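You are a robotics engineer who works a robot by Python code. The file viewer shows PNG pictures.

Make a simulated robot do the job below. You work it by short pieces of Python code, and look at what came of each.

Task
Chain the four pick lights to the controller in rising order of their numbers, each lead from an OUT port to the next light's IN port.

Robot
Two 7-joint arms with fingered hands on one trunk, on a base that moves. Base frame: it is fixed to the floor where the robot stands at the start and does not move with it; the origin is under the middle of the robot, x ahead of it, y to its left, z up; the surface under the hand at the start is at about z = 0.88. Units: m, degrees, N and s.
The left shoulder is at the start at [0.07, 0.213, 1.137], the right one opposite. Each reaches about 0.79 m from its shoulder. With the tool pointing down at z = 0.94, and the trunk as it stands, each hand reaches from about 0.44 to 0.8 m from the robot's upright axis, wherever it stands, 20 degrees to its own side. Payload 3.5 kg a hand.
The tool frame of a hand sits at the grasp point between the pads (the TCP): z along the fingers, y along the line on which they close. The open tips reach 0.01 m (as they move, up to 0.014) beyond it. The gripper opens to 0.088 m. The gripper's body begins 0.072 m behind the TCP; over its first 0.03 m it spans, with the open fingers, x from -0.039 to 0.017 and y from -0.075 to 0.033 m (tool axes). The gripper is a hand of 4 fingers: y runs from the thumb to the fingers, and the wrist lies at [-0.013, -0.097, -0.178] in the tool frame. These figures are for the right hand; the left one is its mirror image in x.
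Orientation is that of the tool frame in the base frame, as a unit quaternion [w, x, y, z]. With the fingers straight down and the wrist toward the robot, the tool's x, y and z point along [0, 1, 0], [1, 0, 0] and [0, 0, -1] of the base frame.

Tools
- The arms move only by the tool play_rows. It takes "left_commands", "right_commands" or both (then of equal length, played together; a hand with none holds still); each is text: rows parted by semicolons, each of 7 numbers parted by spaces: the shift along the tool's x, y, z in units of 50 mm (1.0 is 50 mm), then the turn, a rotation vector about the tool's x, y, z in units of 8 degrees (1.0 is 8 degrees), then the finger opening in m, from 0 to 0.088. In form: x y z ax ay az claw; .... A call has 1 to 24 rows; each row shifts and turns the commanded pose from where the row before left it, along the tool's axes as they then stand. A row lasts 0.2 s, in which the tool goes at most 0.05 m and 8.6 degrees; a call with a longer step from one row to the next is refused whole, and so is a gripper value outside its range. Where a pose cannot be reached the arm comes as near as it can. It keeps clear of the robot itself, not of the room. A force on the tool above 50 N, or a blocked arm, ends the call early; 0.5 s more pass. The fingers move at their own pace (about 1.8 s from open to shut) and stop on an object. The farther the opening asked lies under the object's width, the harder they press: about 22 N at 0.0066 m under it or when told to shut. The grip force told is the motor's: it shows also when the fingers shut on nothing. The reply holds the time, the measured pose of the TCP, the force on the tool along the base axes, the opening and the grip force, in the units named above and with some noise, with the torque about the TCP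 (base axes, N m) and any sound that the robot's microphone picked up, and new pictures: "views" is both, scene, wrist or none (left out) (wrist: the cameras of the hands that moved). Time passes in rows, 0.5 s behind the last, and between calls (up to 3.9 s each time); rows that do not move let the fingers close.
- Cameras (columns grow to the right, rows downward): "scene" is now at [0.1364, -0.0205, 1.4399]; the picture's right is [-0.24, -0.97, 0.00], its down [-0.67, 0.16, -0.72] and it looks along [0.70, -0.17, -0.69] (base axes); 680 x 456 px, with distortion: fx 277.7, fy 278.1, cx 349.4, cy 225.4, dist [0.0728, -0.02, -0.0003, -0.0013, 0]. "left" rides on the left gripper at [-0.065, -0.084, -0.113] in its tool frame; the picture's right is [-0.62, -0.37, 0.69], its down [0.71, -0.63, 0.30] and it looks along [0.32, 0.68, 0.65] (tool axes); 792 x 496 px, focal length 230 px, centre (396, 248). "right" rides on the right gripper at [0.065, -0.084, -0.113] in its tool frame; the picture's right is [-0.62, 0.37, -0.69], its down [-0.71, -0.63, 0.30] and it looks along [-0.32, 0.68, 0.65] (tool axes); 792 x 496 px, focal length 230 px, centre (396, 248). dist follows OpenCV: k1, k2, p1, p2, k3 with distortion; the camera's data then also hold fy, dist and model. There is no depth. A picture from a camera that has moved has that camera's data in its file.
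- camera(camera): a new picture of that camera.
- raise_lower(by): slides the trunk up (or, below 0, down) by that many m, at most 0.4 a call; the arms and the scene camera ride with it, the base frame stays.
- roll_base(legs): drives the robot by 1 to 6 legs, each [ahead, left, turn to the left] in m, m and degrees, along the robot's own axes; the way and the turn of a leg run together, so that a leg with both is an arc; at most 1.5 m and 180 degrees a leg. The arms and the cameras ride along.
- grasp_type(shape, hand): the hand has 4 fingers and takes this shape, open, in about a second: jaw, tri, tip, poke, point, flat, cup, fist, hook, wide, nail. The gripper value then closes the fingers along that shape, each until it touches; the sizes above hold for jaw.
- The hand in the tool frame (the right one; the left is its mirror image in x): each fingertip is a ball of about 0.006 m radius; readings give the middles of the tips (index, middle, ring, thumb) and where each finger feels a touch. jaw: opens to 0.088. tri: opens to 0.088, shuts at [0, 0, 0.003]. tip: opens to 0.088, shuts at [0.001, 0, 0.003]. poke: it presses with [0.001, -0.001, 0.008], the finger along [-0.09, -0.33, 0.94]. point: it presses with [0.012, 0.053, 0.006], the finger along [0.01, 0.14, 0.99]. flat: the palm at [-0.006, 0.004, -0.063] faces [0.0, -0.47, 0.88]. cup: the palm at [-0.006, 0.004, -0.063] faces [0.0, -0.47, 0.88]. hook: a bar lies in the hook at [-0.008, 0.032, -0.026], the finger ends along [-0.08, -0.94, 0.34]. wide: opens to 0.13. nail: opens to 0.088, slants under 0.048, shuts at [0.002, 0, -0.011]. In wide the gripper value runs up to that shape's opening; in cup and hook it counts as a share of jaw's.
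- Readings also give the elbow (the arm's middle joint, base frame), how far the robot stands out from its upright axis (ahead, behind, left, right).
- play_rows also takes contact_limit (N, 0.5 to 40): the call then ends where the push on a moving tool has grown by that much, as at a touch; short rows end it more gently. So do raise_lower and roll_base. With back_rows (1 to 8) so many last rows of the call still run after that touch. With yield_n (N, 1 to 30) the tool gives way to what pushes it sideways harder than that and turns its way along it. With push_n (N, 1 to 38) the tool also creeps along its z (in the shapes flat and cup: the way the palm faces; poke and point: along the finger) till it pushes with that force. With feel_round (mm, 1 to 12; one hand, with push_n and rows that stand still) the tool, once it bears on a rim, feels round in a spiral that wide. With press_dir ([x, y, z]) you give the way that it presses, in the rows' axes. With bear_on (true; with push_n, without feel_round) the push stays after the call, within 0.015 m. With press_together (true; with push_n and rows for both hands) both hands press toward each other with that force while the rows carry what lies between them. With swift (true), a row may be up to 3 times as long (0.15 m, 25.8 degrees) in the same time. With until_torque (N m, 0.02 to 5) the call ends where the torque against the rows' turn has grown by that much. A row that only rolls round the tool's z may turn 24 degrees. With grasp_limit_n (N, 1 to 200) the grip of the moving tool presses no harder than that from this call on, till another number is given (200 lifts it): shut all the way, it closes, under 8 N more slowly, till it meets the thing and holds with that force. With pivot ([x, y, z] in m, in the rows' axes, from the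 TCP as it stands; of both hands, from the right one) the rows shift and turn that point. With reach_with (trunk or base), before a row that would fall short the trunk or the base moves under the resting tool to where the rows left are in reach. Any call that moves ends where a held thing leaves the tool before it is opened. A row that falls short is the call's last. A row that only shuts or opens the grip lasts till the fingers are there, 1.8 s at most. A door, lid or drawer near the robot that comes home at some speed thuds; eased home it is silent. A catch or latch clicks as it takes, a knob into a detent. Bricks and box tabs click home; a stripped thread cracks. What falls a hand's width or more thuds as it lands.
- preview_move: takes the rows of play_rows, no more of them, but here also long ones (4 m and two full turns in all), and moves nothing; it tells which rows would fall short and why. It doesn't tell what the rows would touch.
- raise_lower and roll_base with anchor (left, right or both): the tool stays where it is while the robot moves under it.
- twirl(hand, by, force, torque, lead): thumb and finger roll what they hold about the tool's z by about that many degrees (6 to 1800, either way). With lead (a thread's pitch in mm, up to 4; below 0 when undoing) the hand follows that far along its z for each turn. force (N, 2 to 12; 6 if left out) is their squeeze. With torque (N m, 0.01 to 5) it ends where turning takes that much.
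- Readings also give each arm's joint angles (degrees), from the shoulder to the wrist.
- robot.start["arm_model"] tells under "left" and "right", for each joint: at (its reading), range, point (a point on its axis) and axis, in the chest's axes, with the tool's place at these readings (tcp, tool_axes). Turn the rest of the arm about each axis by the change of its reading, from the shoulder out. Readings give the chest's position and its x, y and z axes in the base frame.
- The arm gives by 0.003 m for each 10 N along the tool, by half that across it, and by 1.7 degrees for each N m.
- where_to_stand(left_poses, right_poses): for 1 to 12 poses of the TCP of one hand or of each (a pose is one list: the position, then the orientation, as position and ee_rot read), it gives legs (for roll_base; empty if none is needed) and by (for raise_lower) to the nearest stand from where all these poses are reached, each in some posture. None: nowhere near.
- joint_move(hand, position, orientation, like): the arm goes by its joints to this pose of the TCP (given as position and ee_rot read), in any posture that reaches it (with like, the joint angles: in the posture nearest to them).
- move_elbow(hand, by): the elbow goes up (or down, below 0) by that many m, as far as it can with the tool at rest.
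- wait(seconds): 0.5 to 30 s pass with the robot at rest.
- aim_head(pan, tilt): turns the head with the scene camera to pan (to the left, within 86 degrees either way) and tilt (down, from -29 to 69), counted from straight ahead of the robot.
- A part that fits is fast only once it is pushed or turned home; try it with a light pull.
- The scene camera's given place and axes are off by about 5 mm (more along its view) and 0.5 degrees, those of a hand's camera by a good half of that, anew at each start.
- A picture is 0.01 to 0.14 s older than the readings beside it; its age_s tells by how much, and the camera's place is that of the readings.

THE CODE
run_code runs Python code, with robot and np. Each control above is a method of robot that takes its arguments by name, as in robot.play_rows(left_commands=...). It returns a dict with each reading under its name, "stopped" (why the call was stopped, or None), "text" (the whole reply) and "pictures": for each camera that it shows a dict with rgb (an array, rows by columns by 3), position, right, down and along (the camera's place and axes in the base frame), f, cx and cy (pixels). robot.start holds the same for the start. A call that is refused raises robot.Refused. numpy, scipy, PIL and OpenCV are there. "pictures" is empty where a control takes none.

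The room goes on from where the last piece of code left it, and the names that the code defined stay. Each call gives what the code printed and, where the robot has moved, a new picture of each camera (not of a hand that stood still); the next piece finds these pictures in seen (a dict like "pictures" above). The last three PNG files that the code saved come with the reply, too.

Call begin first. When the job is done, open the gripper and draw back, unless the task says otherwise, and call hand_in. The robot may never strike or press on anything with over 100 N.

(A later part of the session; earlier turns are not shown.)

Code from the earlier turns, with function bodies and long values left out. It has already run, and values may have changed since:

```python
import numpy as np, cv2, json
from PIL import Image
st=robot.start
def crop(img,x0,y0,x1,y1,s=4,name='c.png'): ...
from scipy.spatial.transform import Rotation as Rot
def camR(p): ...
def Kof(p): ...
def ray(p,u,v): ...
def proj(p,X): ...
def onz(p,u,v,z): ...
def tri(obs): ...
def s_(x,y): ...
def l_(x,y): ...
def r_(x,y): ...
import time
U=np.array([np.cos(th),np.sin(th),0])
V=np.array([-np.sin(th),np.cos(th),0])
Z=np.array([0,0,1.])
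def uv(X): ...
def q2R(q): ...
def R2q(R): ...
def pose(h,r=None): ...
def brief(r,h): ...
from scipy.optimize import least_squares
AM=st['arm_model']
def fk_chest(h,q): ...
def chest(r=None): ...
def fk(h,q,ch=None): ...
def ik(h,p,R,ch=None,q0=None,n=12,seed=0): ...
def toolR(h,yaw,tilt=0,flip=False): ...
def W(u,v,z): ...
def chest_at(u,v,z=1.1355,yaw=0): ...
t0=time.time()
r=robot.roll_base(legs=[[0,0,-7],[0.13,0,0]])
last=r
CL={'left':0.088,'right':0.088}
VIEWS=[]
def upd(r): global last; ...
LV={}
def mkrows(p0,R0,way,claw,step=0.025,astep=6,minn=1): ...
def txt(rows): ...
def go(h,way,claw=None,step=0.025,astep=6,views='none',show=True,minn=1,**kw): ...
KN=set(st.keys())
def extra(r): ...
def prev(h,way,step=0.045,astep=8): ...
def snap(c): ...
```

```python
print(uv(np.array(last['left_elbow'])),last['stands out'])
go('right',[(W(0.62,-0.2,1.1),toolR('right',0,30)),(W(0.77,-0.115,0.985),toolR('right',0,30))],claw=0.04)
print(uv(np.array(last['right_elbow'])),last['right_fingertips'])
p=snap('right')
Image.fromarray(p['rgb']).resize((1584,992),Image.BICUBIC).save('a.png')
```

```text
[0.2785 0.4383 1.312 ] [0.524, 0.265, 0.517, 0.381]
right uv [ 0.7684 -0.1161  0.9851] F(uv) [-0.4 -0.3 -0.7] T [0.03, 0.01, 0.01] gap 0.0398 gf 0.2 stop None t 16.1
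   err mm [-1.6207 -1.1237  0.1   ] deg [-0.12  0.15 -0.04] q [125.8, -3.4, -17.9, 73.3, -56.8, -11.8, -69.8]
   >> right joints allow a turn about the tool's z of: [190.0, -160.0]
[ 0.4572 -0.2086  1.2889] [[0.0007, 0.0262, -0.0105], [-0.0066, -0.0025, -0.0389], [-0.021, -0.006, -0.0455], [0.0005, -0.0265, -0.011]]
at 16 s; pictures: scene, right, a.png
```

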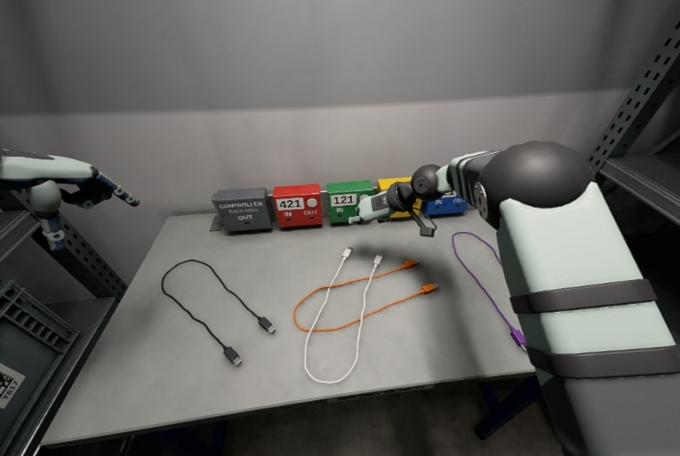

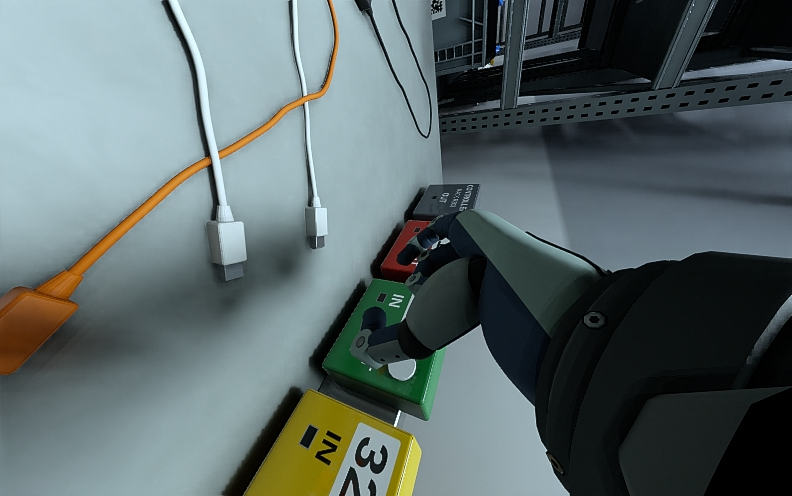

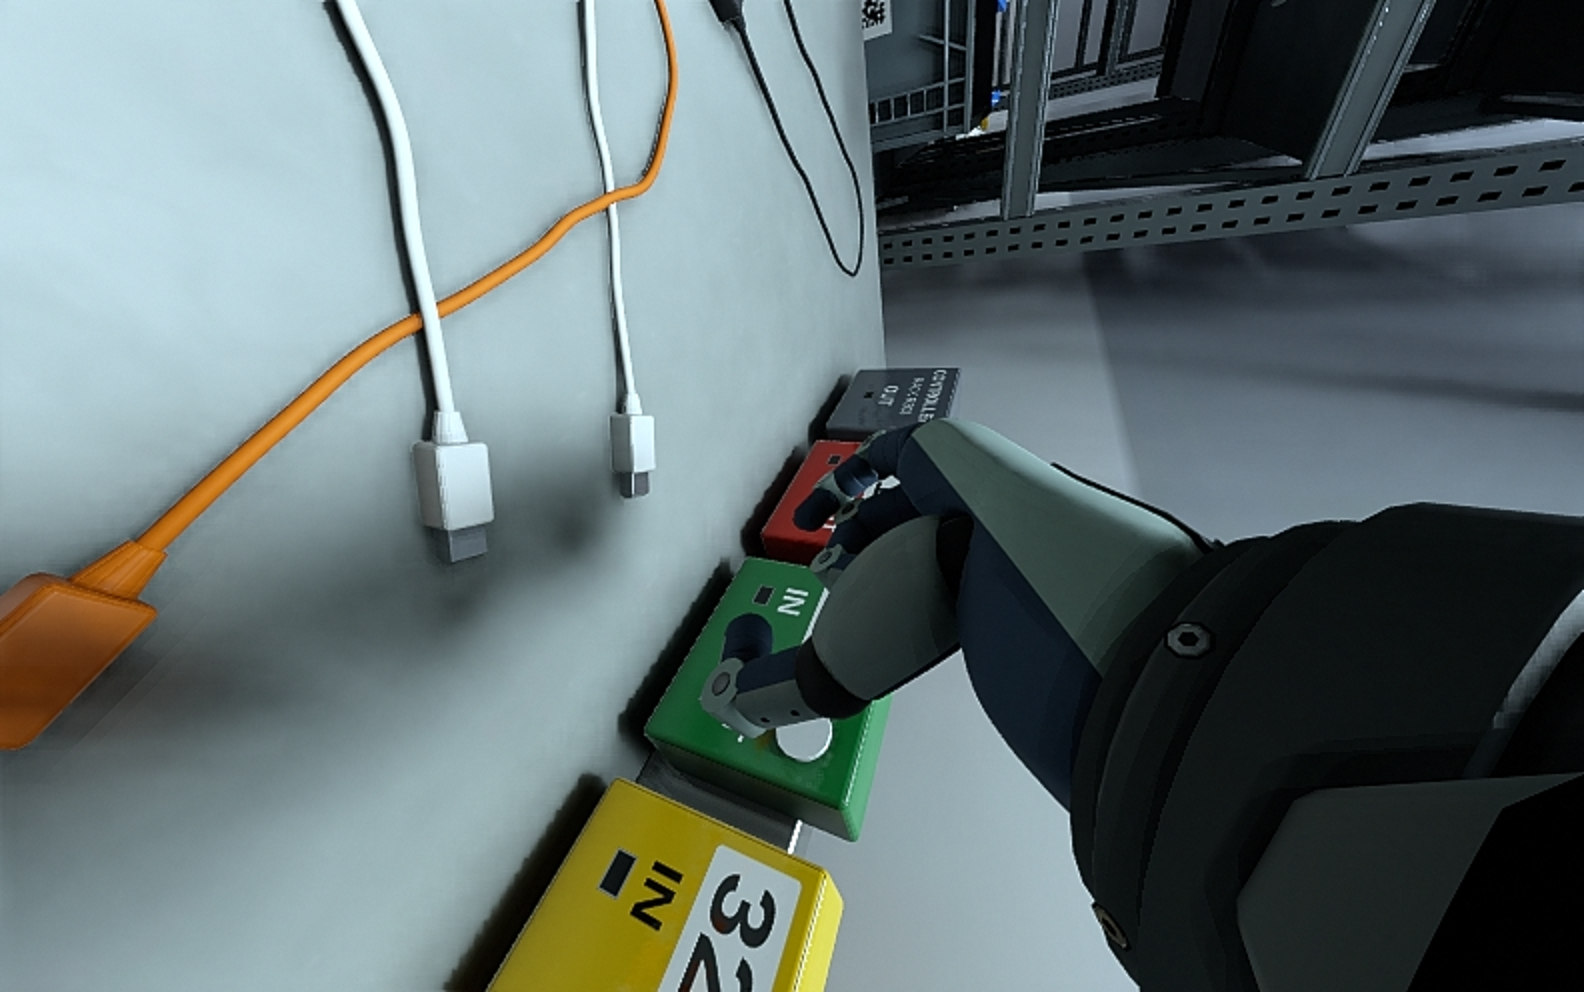

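```python
def rect(p,O,A,B,w,h,res=0.00025,interp=cv2.INTER_CUBIC):
    """image of plane: centre O, A to the right, B down"""
    nx,ny=int(round(w/res)),int(round(h/res))
    xs=(np.arange(nx)-(nx-1)/2)*res;ys=(np.arange(ny)-(ny-1)/2)*res
    X=O+xs[None,:,None]*A+ys[:,None,None]*B
    c=(X.reshape(-1,3)-np.array(p['position']))@camR(p).T
    zz=np.maximum(c[:,2],1e-4);x=c[:,0]/zz;y=c[:,1]/zz
    if 'dist' in p:
        k1,k2,p1,p2,k3=p['dist'];r2=x*x+y*y;f=1+k1*r2+k2*r2*r2
        x,y=x*f+2*p1*x*y+p2*(r2+2*x*x),y*f+p1*(r2+2*y*y)+2*p2*x*y
    mx=(p['f']*x+p['cx']).reshape(ny,nx).astype(np.float32);my=(p.get('fy',p['f'])*y+p['cy']).reshape(ny,nx).astype(np.float32)
    return cv2.remap(np.asarray(p['rgb']),mx,my,interp)
def save(a,n='a.png'): Image.fromarray(np.asarray(a,np.uint8)).save(n)
cal=[len(VIEWS)-1]
for (u,v,z,yaw,tilt) in [(0.80,-0.05,0.975,-15,35),(0.76,-0.02,1.0,-40,30),(0.80,-0.19,0.975,-15,35),(0.76,-0.17,1.02,-50,20),(0.80,-0.31,0.975,-15,35),(0.75,-0.30,1.0,-45,30)]:
    go('right',(W(u,v,z),toolR('right',yaw,tilt)));robot.wait(seconds=0.5);snap('right');cal.append(len(VIEWS)-1)
ims=[rect(VIEWS[i],W(0.866,-0.15,0.96),-V,-Z,0.62,0.13,0.0005) for i in cal]
save(np.vstack(ims[:4]),'a.png');save(np.vstack(ims[4:]),'b.png')
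```

```text
right uv [ 0.8005 -0.0507  0.9762] F(uv) [-0.1 -0.2 -1.2] T [0.03, 0.02, -0.03] gap 0.0398 gf 0.0 stop None t 17.2
   err mm [ 0.5479 -0.7158  1.2   ] deg [ 0.32 -0.27  0.12] q [127.5, -14.2, -8.9, 76.6, -34.3, 0.2, -57.9]
   >> right joints allow a turn about the tool's z of: [100.0, -60.0]
right uv [ 0.7604 -0.0191  0.998 ] F(uv) [0.6 0.5 1.6] T [0.03, 0.02, 0.0] gap 0.0398 gf 0.1 stop None t 19.1
   err mm [ 0.3923  0.9263 -2.    ] deg [-0.14 -0.01  0.11] q [138.5, -14.1, 17.1, 87.7, 5.0, -2.5, -41.2]
   >> right joints allow a turn about the tool's z of: [10.0, -80.0]
right uv [ 0.8    -0.1905  0.976 ] F(uv) [ 0.8 -0.2  0.1] T [0.01, -0.01, 0.03] gap 0.0398 gf 0.1 stop None t 22.1
   err mm [-0.0177 -0.5268  1.    ] deg [-0.3   0.18 -0.35] q [128.5, 11.0, -2.2, 79.5, -30.2, -10.6, -82.5]
   >> right joints allow a turn about the tool's z of: [170.0, -180.0]
right uv [ 0.7592 -0.1702  1.0179] F(uv) [0.4 0.3 0.3] T [0.04, 0.0, -0.01] gap 0.0398 gf 0.0 stop None t 25.1
   err mm [-0.7933 -0.245  -2.1   ] deg [ 0.01 -0.19 -0.01] q [142.6, 3.9, 5.8, 91.9, -3.8, -10.6, -44.8]
   >> right joints allow a turn about the tool's z of: [80.0, -80.0]
right uv [ 0.8012 -0.3092  0.976 ] F(uv) [-0.7  0.4 -0.5] T [0.05, -0.02, 0.0] gap 0.0398 gf 0.1 stop None t 28.2
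   err mm [1.2491 0.8433 1.    ] deg [ 0.28 -0.12  0.35] q [124.7, 25.3, -5.8, 67.8, -37.8, -23.2, -88.7]
   >> right joints allow a turn about the tool's z of: [190.0, -160.0]
right uv [ 0.7492 -0.2997  1.0014] F(uv) [0.3 0.7 0.2] T [-0.02, 0.03, 0.01] gap 0.0398 gf 0.1 stop None t 30.4
   err mm [-0.7878  0.2719  1.4   ] deg [-0.1   0.45 -0.55] q [143.1, 14.0, -8.8, 96.6, -14.5, -2.9, -66.2]
   >> right joints allow a turn about the tool's z of: [160.0, -190.0]
at 31 s; pictures: scene, right, a.png, b.png
```

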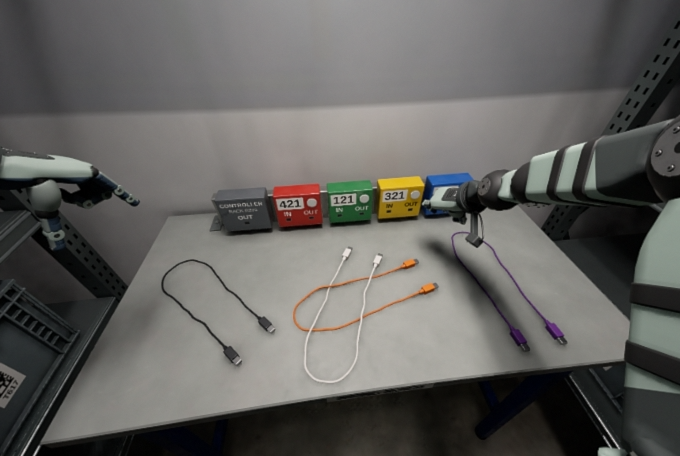

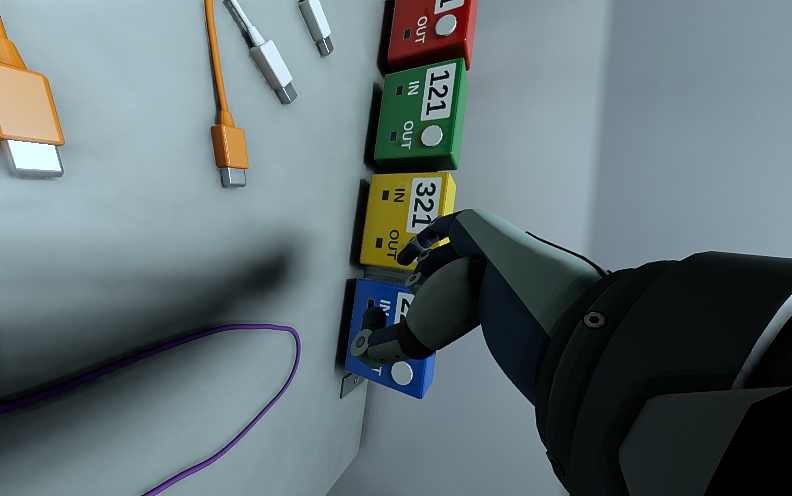

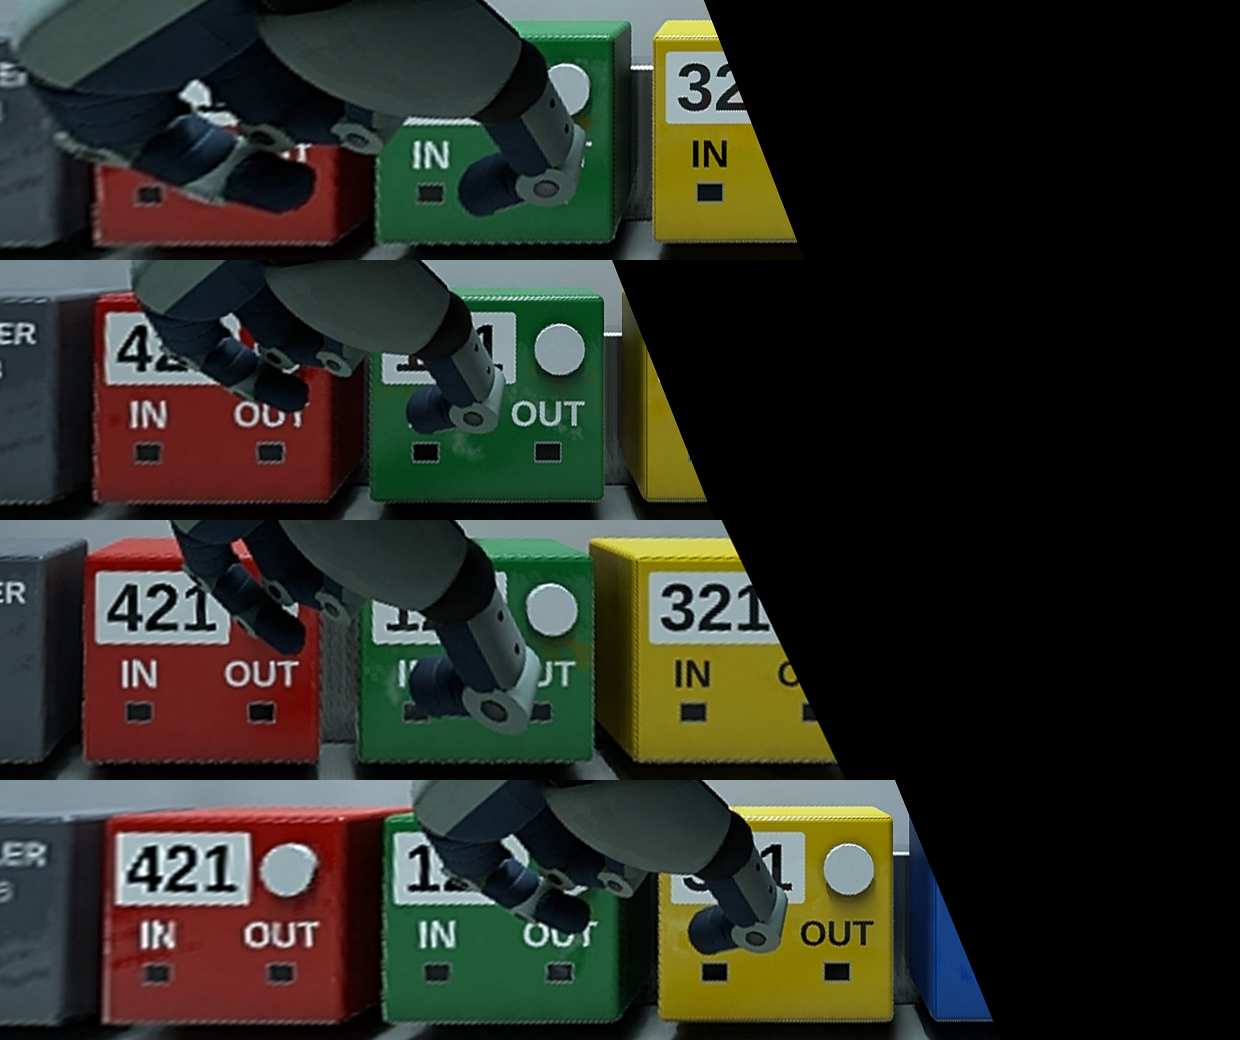

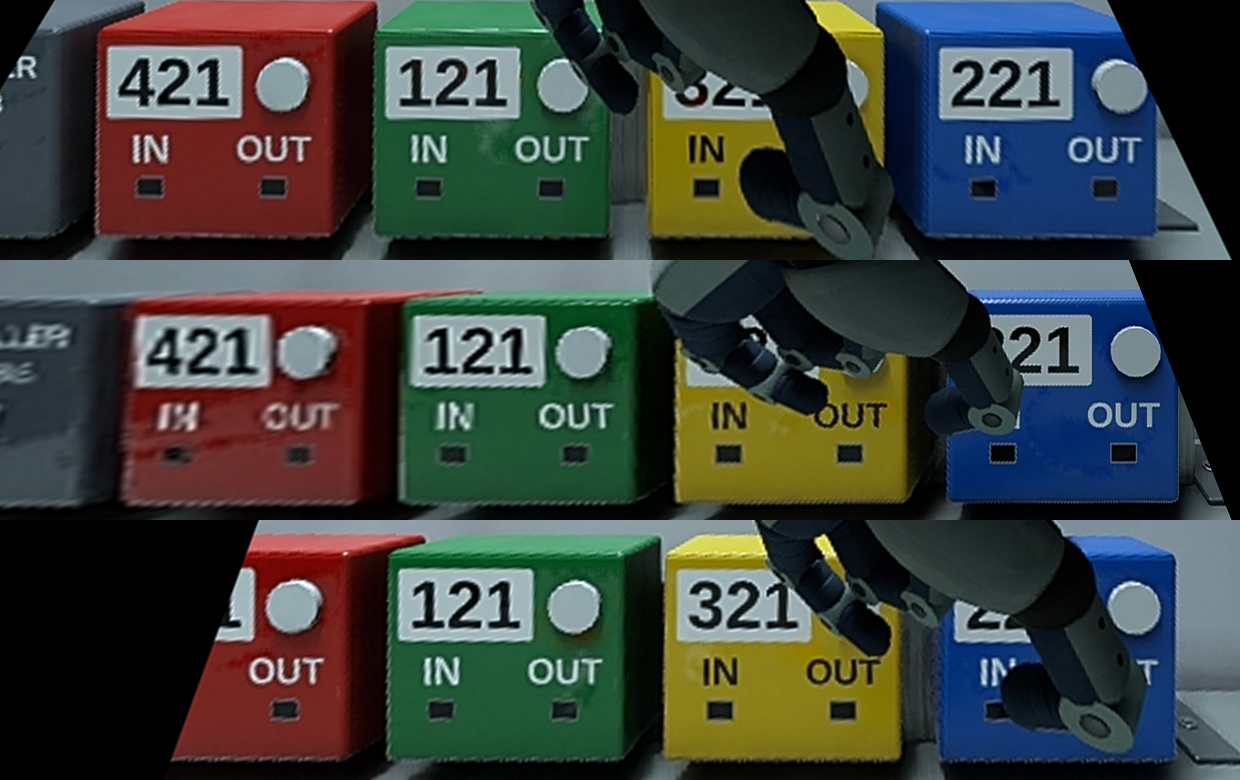

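```python
from scipy import ndimage as ndi
seeds={0:{'421in':(150,194),'121in':(431,193),'321in':(709,192)},
1:{'421in':(147,193),'421out':(270,193),'121in':(425,192),'121out':(547,192)},
2:{'421in':(139,192),'421out':(261,192),'321in':(692,192)},
3:{'421in':(157,194),'421out':(280,193),'121in':(437,193),'321in':(714,192),'321out':(836,192)},
4:{'421in':(149,188),'421out':(272,188),'121in':(428,188),'121out':(550,188),'321in':(706,188),'221in':(983,188),'221out':(1104,188)},
5:{'121in':(453,194),'121out':(574,194),'321in':(728,194),'321out':(849,194),'221in':(1002,193),'221out':(1123,193)},
6:{'421out':(285,190),'121in':(441,190),'121out':(564,190),'321in':(719,190),'321out':(843,190)}}
def findport(p,X,res=0.0001,half=0.013,ret=False):
    im=rect(p,X,-V,-Z,2*half,2*half*0.8,res).astype(float)
    g=im.max(2);g=cv2.GaussianBlur(g,(0,0),3)
    # matched filter: dark 12x8 inside, brighter ring outside
    def box(w,h): 
        return cv2.boxFilter(g,-1,(int(w/res)|1,int(h/res)|1),normalize=False,borderType=cv2.BORDER_REPLICATE),(int(w/res)|1)*(int(h/res)|1)
    a,na=box(0.0122,0.0082);b,nb=box(0.0146,0.0106)
    sc=(b-a)/(nb-na)-a/na
    H,Wd=sc.shape;m=np.full_like(sc,-1e9);k=int(0.004/res);m[H//2-k:H//2+k,Wd//2-k:Wd//2+k]=0
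    y,x=np.unravel_index(np.argmax(sc+m),sc.shape)
    Y=X-V*(x-(Wd-1)/2)*res-Z*(y-(H-1)/2)*res
    if ret:
        im=im.astype(np.uint8).copy();cv2.rectangle(im,(int(x-0.0061/res),int(y-0.0041/res)),(int(x+0.0061/res),int(y+0.0041/res)),(255,0,255),1)
        return Y,im
    return Y
OBS=[];tiles=[]
for j,d in seeds.items():
    p=VIEWS[cal[j]]
    for k,(x,y) in d.items():
        X=W(0.866,-0.15-(x-619.5)*0.0005,0.96-(y-129.5)*0.0005)
        Y,im=findport(p,X,ret=True);tiles.append(im);OBS.append((cal[j],k,proj(p,Y)))
while len(tiles)%6: tiles.append(tiles[0]*0)
save(np.vstack([np.hstack(tiles[i:i+6]) for i in range(0,len(tiles),6)]))
for k in sorted({o[1] for o in OBS}):
    o=[(VIEWS[i],*px) for i,kk,px in OBS if kk==k]
    if len(o)>1: X,e=tri(o);print(k,uv(X),e)
for i in cal:
    p=VIEWS[i];print(p['tR'].T@(p['position']-p['tp']),(camR(p)@p['tR']).round(3).ravel())
```

```text
121in [ 0.8769 -0.0498  0.9228] [0.0017, 0.0006, 0.0008, 0.0003, 0.001, 0.0014]
121out [ 0.8775 -0.1146  0.9228] [0.0004, 0.0006, 0.0007, 0.0008]
221in [ 0.8772 -0.3404  0.9225] [0.0001, 0.0001]
221out [ 0.8772 -0.4042  0.9227] [0.0001, 0.0001]
321in [ 0.8779 -0.1953  0.9224] [0.0007, 0.0002, 0.0005, 0.0002, 0.0004, 0.0012]
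321out [ 0.877  -0.26    0.9232] [0.0005, 0.0007, 0.0008]
421in [0.8737 0.0936 0.9244] [0.0014, 0.0003, 0.0001, 0.0003, 0.0012]
421out [0.876  0.0308 0.9237] [0.0002, 0.0005, 0.0009, 0.0003, 0.0012]
[ 0.0646 -0.084  -0.1122] [-0.62   0.366 -0.694 -0.714 -0.631  0.304 -0.326  0.684  0.653]
[ 0.0646 -0.0829 -0.1135] [-0.62   0.37  -0.692 -0.715 -0.63   0.304 -0.324  0.683  0.655]
[ 0.0646 -0.0822 -0.114 ] [-0.619  0.37  -0.692 -0.715 -0.631  0.301 -0.325  0.681  0.656]
[ 0.0646 -0.0844 -0.1139] [-0.618  0.368 -0.694 -0.716 -0.628  0.304 -0.324  0.685  0.652]
[ 0.0638 -0.0841 -0.1156] [-0.62   0.369 -0.693 -0.715 -0.63   0.304 -0.324  0.684  0.654]
[ 0.0643 -0.0836 -0.1126] [-0.622  0.369 -0.691 -0.713 -0.631  0.305 -0.323  0.682  0.656]
[ 0.0636 -0.0856 -0.1136] [-0.616  0.368 -0.696 -0.718 -0.626  0.304 -0.324  0.687  0.65 ]
at 31 s; pictures: a.png
```

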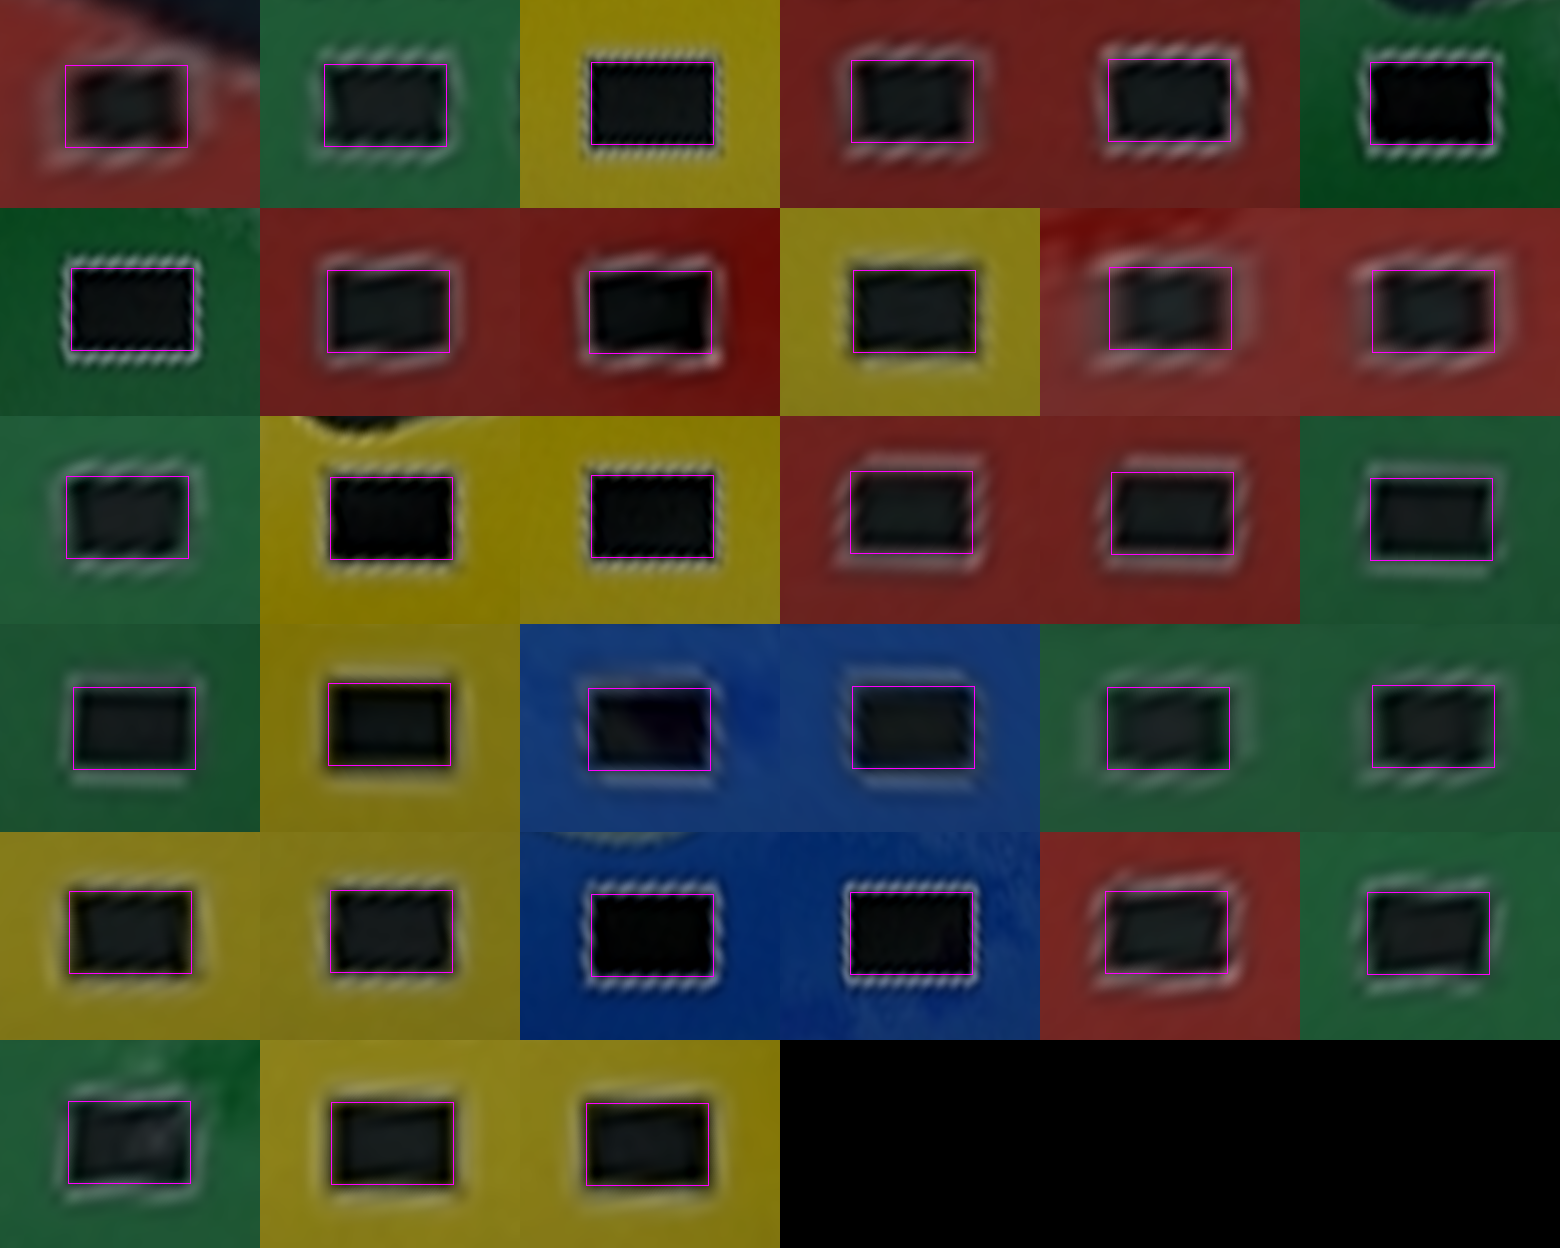

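```python
MOUNT={}
for h in ('left','right'):
    p=st['pictures'][h];tp,tR=pose(h,st)
    print(h,tR.T@(p['position']-tp),(camR(p)@tR).round(4).ravel())
COR={'left':np.zeros(6),'right':np.zeros(6),'scene':np.zeros(6)}
def corr(p,c=None):
    c=COR[p['cam']] if c is None else c
    Rc=camR(p);q=dict(p)
    q['position']=np.array(p['position'])+Rc.T@c[:3]
    R2=Rot.from_rotvec(c[3:]).as_matrix()@Rc
    q['right'],q['down'],q['along']=R2
    return q
names=['421in','421out','121in','121out','321in','321out','221in','221out']
def portmodel(x):
    u0,v0,z0,ang,pitch,sp=x
    d=-V*np.cos(ang)+U*np.sin(ang)
    return {k:W(u0,v0,z0)+d*((i//2-1)*pitch+(i%2)*sp) for i,k in enumerate(names)}
def resid(x):
    PM=portmodel(x[6:]);r=[]
    for i,k,px in OBS: r+=list((proj(corr(VIEWS[i],x[:6]),PM[k])-px)/0.25)
    return np.r_[r,x[:3]/0.003,x[3:6]/0.005]
s=least_squares(resid,np.r_[np.zeros(6),0.877,-0.05,0.923,0,0.145,0.064],x_scale=0.001)
cov=np.linalg.inv(s.jac.T@s.jac)
print(s.x,np.sqrt(np.diag(cov)),np.std(s.fun)*0.25,sep='\n')
print({k:uv(v) for k,v in portmodel(s.x[6:]).items()})
```

```text
left [-0.0642 -0.0842 -0.1128] [-0.6202 -0.367   0.6933  0.7143 -0.6296  0.3057  0.3243  0.6848  0.6526]
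right [ 0.0638 -0.0844 -0.1139] [-0.6201  0.3704 -0.6916 -0.7147 -0.6302  0.3033 -0.3235  0.6824  0.6555]
[ 0.0026  0.0013 -0.0051  0.0039 -0.0047  0.0031  0.8747 -0.053   0.9288  0.0026  0.1453  0.0643]
[0.001  0.0004 0.0006 0.0009 0.0014 0.0006 0.0002 0.0004 0.001  0.0009 0.0001 0.0001]
0.3291391284797602
{'421in': array([0.8744, 0.0923, 0.9288]), '421out': array([0.8745, 0.028 , 0.9288]), '121in': array([ 0.8747, -0.053 ,  0.9288]), '121out': array([ 0.8749, -0.1173,  0.9288]), '321in': array([ 0.8751, -0.1983,  0.9288]), '321out': array([ 0.8753, -0.2626,  0.9288]), '221in': array([ 0.8755, -0.3436,  0.9288]), '221out': array([ 0.8757, -0.4079,  0.9288])}
at 31 s; pictures: none, as the robot has not moved
```

```python
def snap(c,w=0.5):
    if w: upd(robot.wait(seconds=w))
    r=robot.camera(camera=c)
    p=dict(r['pictures'][c]);p['cam']=c
    if c!='scene': p['tp'],p['tR']=pose(c)
    p['idx']=len(VIEWS);VIEWS.append(p);LV[c]=p
    return p
cal2=[]
for (u,v,z,yaw,tilt) in [(0.78,-0.33,1.0,-90,10),(0.78,-0.25,0.96,-70,0),(0.78,-0.22,1.04,-120,0),(0.76,-0.22,1.04,-90,-20),(0.78,-0.15,0.96,-60,20),(0.78,-0.12,0.96,-20,0),(0.78,-0.17,0.99,10,10),(0.78,-0.10,0.97,-20,50)]:
    go('right',(W(u,v,z),toolR('right',yaw,tilt)),show=False);p=snap('right',1.0);cal2.append(p['idx'])
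    print(uv(p['tp']),last['stopped'],p['tR'].T@(p['position']-p['tp']),(camR(p)@p['tR']).round(4).ravel())
c0=s.x[:6]
ims=[rect(corr(VIEWS[i],c0),W(0.875,-0.15,0.95),-V,-Z,0.62,0.13,0.0005) for i in cal2]
save(np.vstack(ims[:4]),'a.png');save(np.vstack(ims[4:]),'b.png')
```

```text
[ 0.7802 -0.33    0.9996] None [ 0.0648 -0.0829 -0.1143] [-0.6215  0.3687 -0.6912 -0.7143 -0.6291  0.3067 -0.3217  0.6843  0.6544]
[ 0.78   -0.251   0.9615] None [ 0.0658 -0.0846 -0.114 ] [-0.621   0.3687 -0.6917 -0.714  -0.6301  0.3051 -0.3233  0.6834  0.6546]
[ 0.7796 -0.2183  1.039 ] None [ 0.0649 -0.0826 -0.1136] [-0.621   0.3675 -0.6923 -0.7132 -0.6314  0.3045 -0.3252  0.6829  0.6542]
[ 0.7594 -0.2207  1.0392] None [ 0.066  -0.0815 -0.1153] [-0.6191  0.367  -0.6943 -0.7156 -0.6279  0.3062 -0.3235  0.6864  0.6513]
[ 0.7804 -0.1493  0.9618] None [ 0.0646 -0.0832 -0.1133] [-0.6189  0.3684 -0.6937 -0.7148 -0.6303  0.303  -0.3256  0.6834  0.6534]
[ 0.7812 -0.1205  0.9594] None [ 0.0631 -0.0839 -0.1125] [-0.62    0.3685 -0.6927 -0.7144 -0.6301  0.3043 -0.3243  0.6835  0.6539]
[ 0.7783 -0.1701  0.9883] None [ 0.0634 -0.085  -0.1145] [-0.6193  0.3703 -0.6923 -0.7156 -0.6291  0.3036 -0.3231  0.6834  0.6546]
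[ 0.7815 -0.0999  0.9703] None [ 0.0647 -0.0846 -0.1158] [-0.62    0.3701 -0.6918 -0.7142 -0.6313  0.3024 -0.3248  0.6815  0.6557]
at 58 s; pictures: scene, right, a.png, b.png
```

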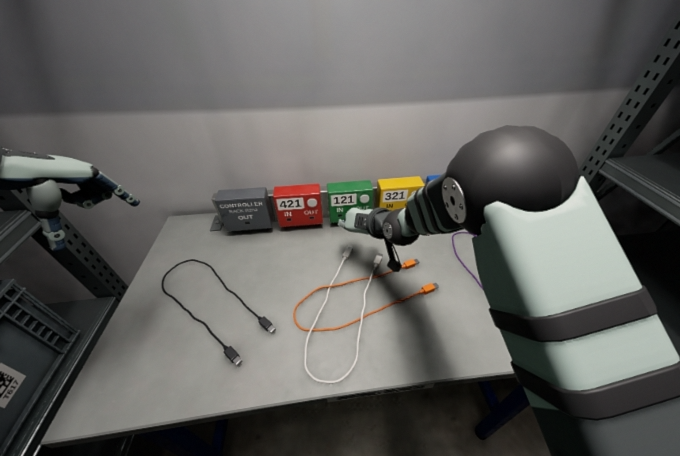

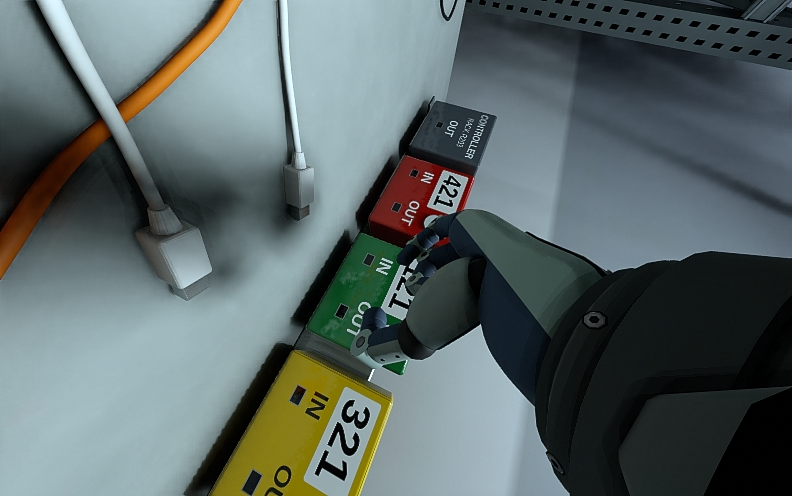

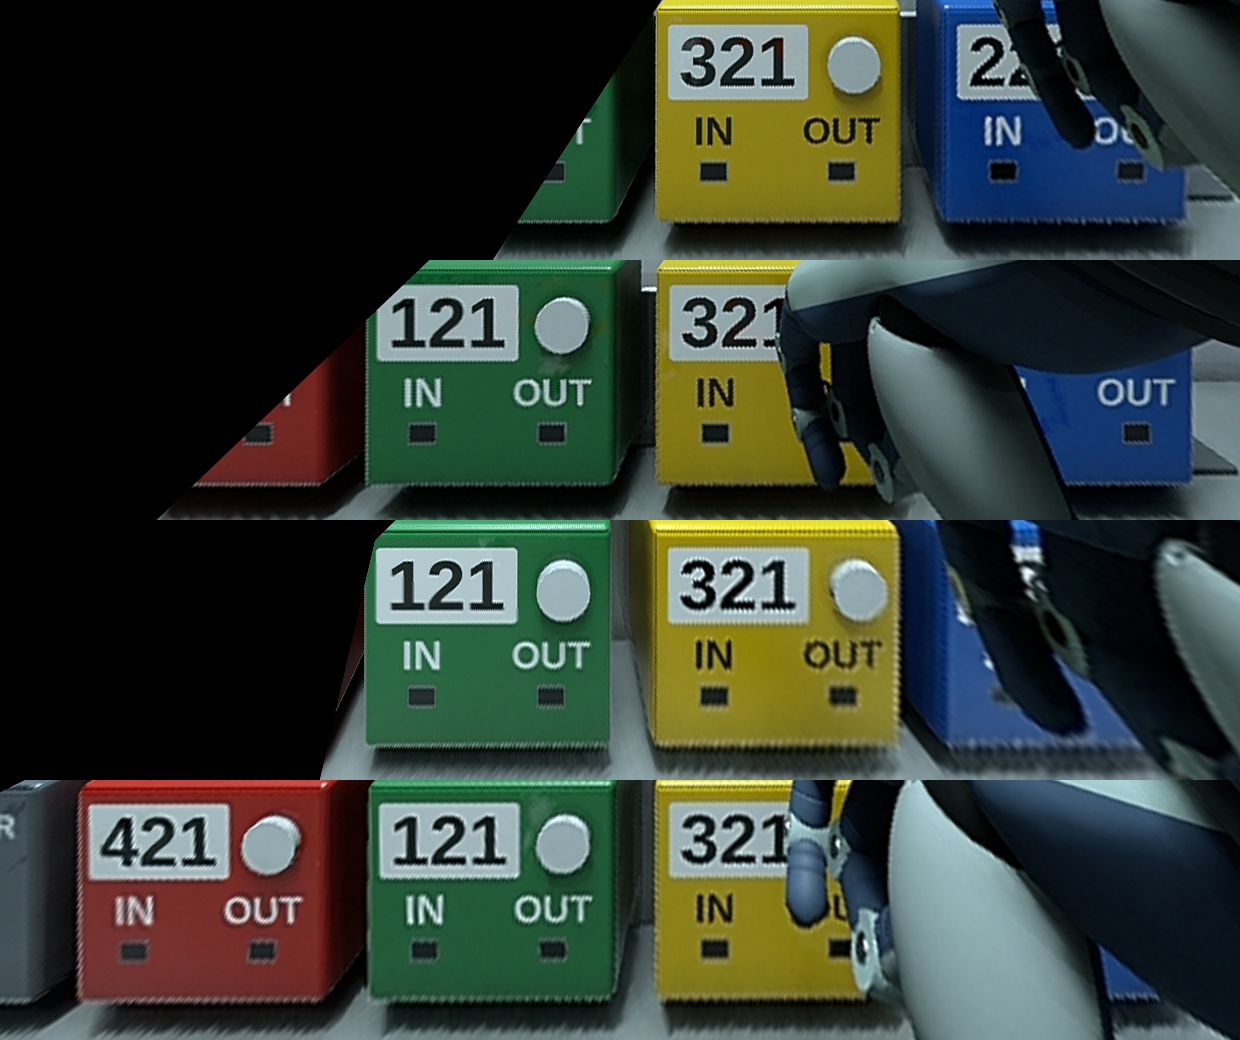

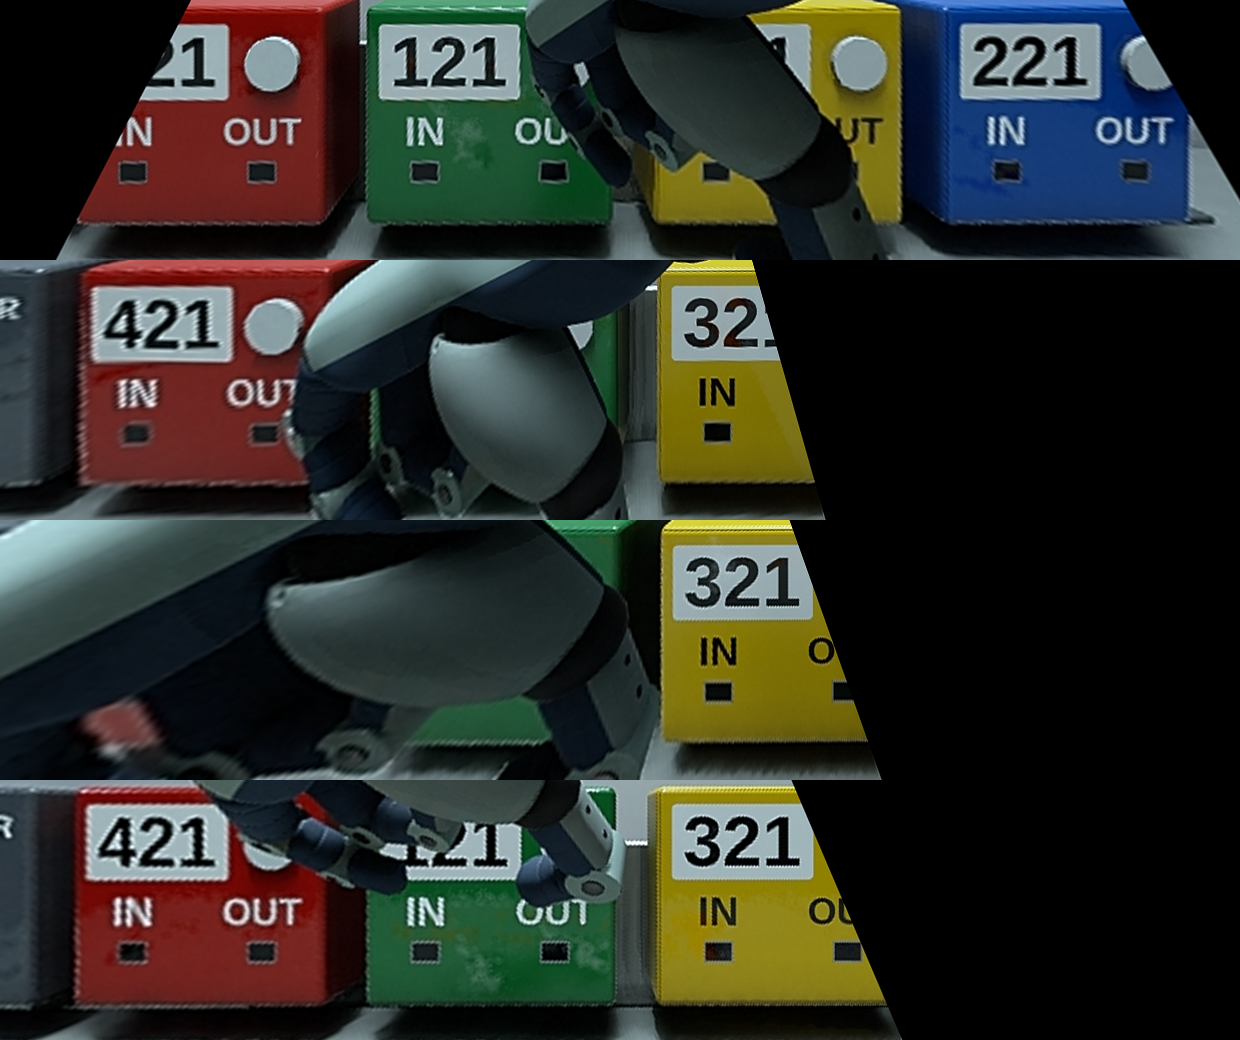

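```python
vis={0:['321in','321out','221in'],1:['121in','121out','321in','221out'],2:['121in','121out','321in','321out'],3:['421in','421out','121in','121out','321in'],
4:['421in','421out','121in','121out','221in','221out'],5:['421in','321in'],6:['321in'],7:['421in','421out','121in','121out','321in','321out']}
PM=portmodel(s.x[6:])
OBS1=[]
for i,k,px in OBS:
    p=corr(VIEWS[i],c0);OBS1.append((i,k,proj(p,findport(p,PM[k]))))
OBS2=[]
for j,ks in vis.items():
    p=corr(VIEWS[cal2[j]],c0)
    for k in ks: OBS2.append((cal2[j],k,proj(p,findport(p,PM[k]))))
M0p=np.array([0.0648,-0.0838,-0.114]);M0R=camR({'right':[-0.620,0.369,-0.6925],'down':[-0.7145,-0.630,0.3045],'along':[-0.324,0.6835,0.654]})
def fromtool(p):
    q=dict(p);q['position']=p['tp']+p['tR']@M0p;q['right'],q['down'],q['along']=M0R@p['tR'].T;return q
def fit(obs,f=lambda p:p):
    def resid(x):
        PM=portmodel(x[6:]);r=[]
        for i,k,px in obs: r+=list((proj(corr(f(VIEWS[i]),x[:6]),PM[k])-px)/0.4)
        return np.r_[r,x[:3]/0.003,x[3:6]/0.005]
    s=least_squares(resid,np.r_[np.zeros(6),0.877,-0.05,0.923,0,0.145,0.064],x_scale=0.001)
    cov=np.linalg.inv(s.jac.T@s.jac)
    print(s.x,np.sqrt(np.diag(cov)),np.std(s.fun)*0.4,sep='\n');return s
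sa=fit(OBS2);sb=fit(OBS2,fromtool);sc=fit(OBS1+OBS2);sd=fit(OBS1+OBS2,fromtool)
```

```text
[ 0.0029  0.0007 -0.0029  0.0052 -0.0031  0.003   0.8748 -0.0529  0.9288  0.0006  0.1446  0.0639]
[0.0005 0.0003 0.0003 0.0014 0.0013 0.0009 0.0003 0.0003 0.0003 0.0014 0.0002 0.0002]
0.41322350205549124
[ 0.0013  0.0007 -0.0034 -0.0015 -0.0043  0.0068  0.8739 -0.0503  0.927   0.0084  0.1454  0.0641]
[0.0005 0.0003 0.0003 0.0014 0.0013 0.0009 0.0003 0.0003 0.0003 0.0014 0.0002 0.0002]
0.6243742004938858
[ 0.0032  0.0011 -0.0038  0.003  -0.0036  0.0029  0.8752 -0.0523  0.9289  0.0017  0.1451  0.0642]
[0.0004 0.0002 0.0002 0.0009 0.001  0.0006 0.0002 0.0002 0.0003 0.0009 0.0001 0.0001]
0.4471263080009294
[ 0.0008  0.0004 -0.0034  0.0004 -0.0073  0.0054  0.8742 -0.0509  0.9271  0.0066  0.1451  0.0642]
[0.0004 0.0003 0.0002 0.0009 0.001  0.0006 0.0002 0.0002 0.0003 0.0009 0.0001 0.0001]
0.61998322722604
at 58 s; pictures: none, as the robot has not moved
```

```python
COR['right']=(sa.x[:6]+sc.x[:6])/2
PORT=portmodel((sa.x[6:]+sc.x[6:])/2)
PORT['ctl']=(PORT['421in']+PORT['421out'])/2+0.145*V
print({k:uv(v) for k,v in PORT.items()})
go('right',(W(0.72,-0.17,1.0),toolR('right',-20,20)),show=False);pa=snap('right',0.7)
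go('right',(W(0.72,-0.145,0.94),toolR('right',-20,25)),show=False);pb=snap('right',0.7)
def top(p,u,v,z,w=0.08,res=0.0002): return rect(corr(p),W(u,v,z),-V,-U,w,w,res)
row=[]
for z in (0.89,0.895,0.90):
    row.append(np.hstack([top(p,0.735,-0.133,z) for p in (pa,pb,VIEWS[cal[0]],VIEWS[cal[-1]])]))
save(np.vstack(row))
```

```text
{'421in': array([0.8748, 0.0922, 0.9288]), '421out': array([0.8749, 0.0282, 0.9288]), '121in': array([ 0.875 , -0.0526,  0.9288]), '121out': array([ 0.8751, -0.1166,  0.9288]), '321in': array([ 0.8752, -0.1975,  0.9288]), '321out': array([ 0.8752, -0.2615,  0.9288]), '221in': array([ 0.8753, -0.3423,  0.9288]), '221out': array([ 0.8754, -0.4063,  0.9288]), 'ctl': array([0.8749, 0.2052, 0.9288])}
at 62 s; pictures: scene, right, a.png
```

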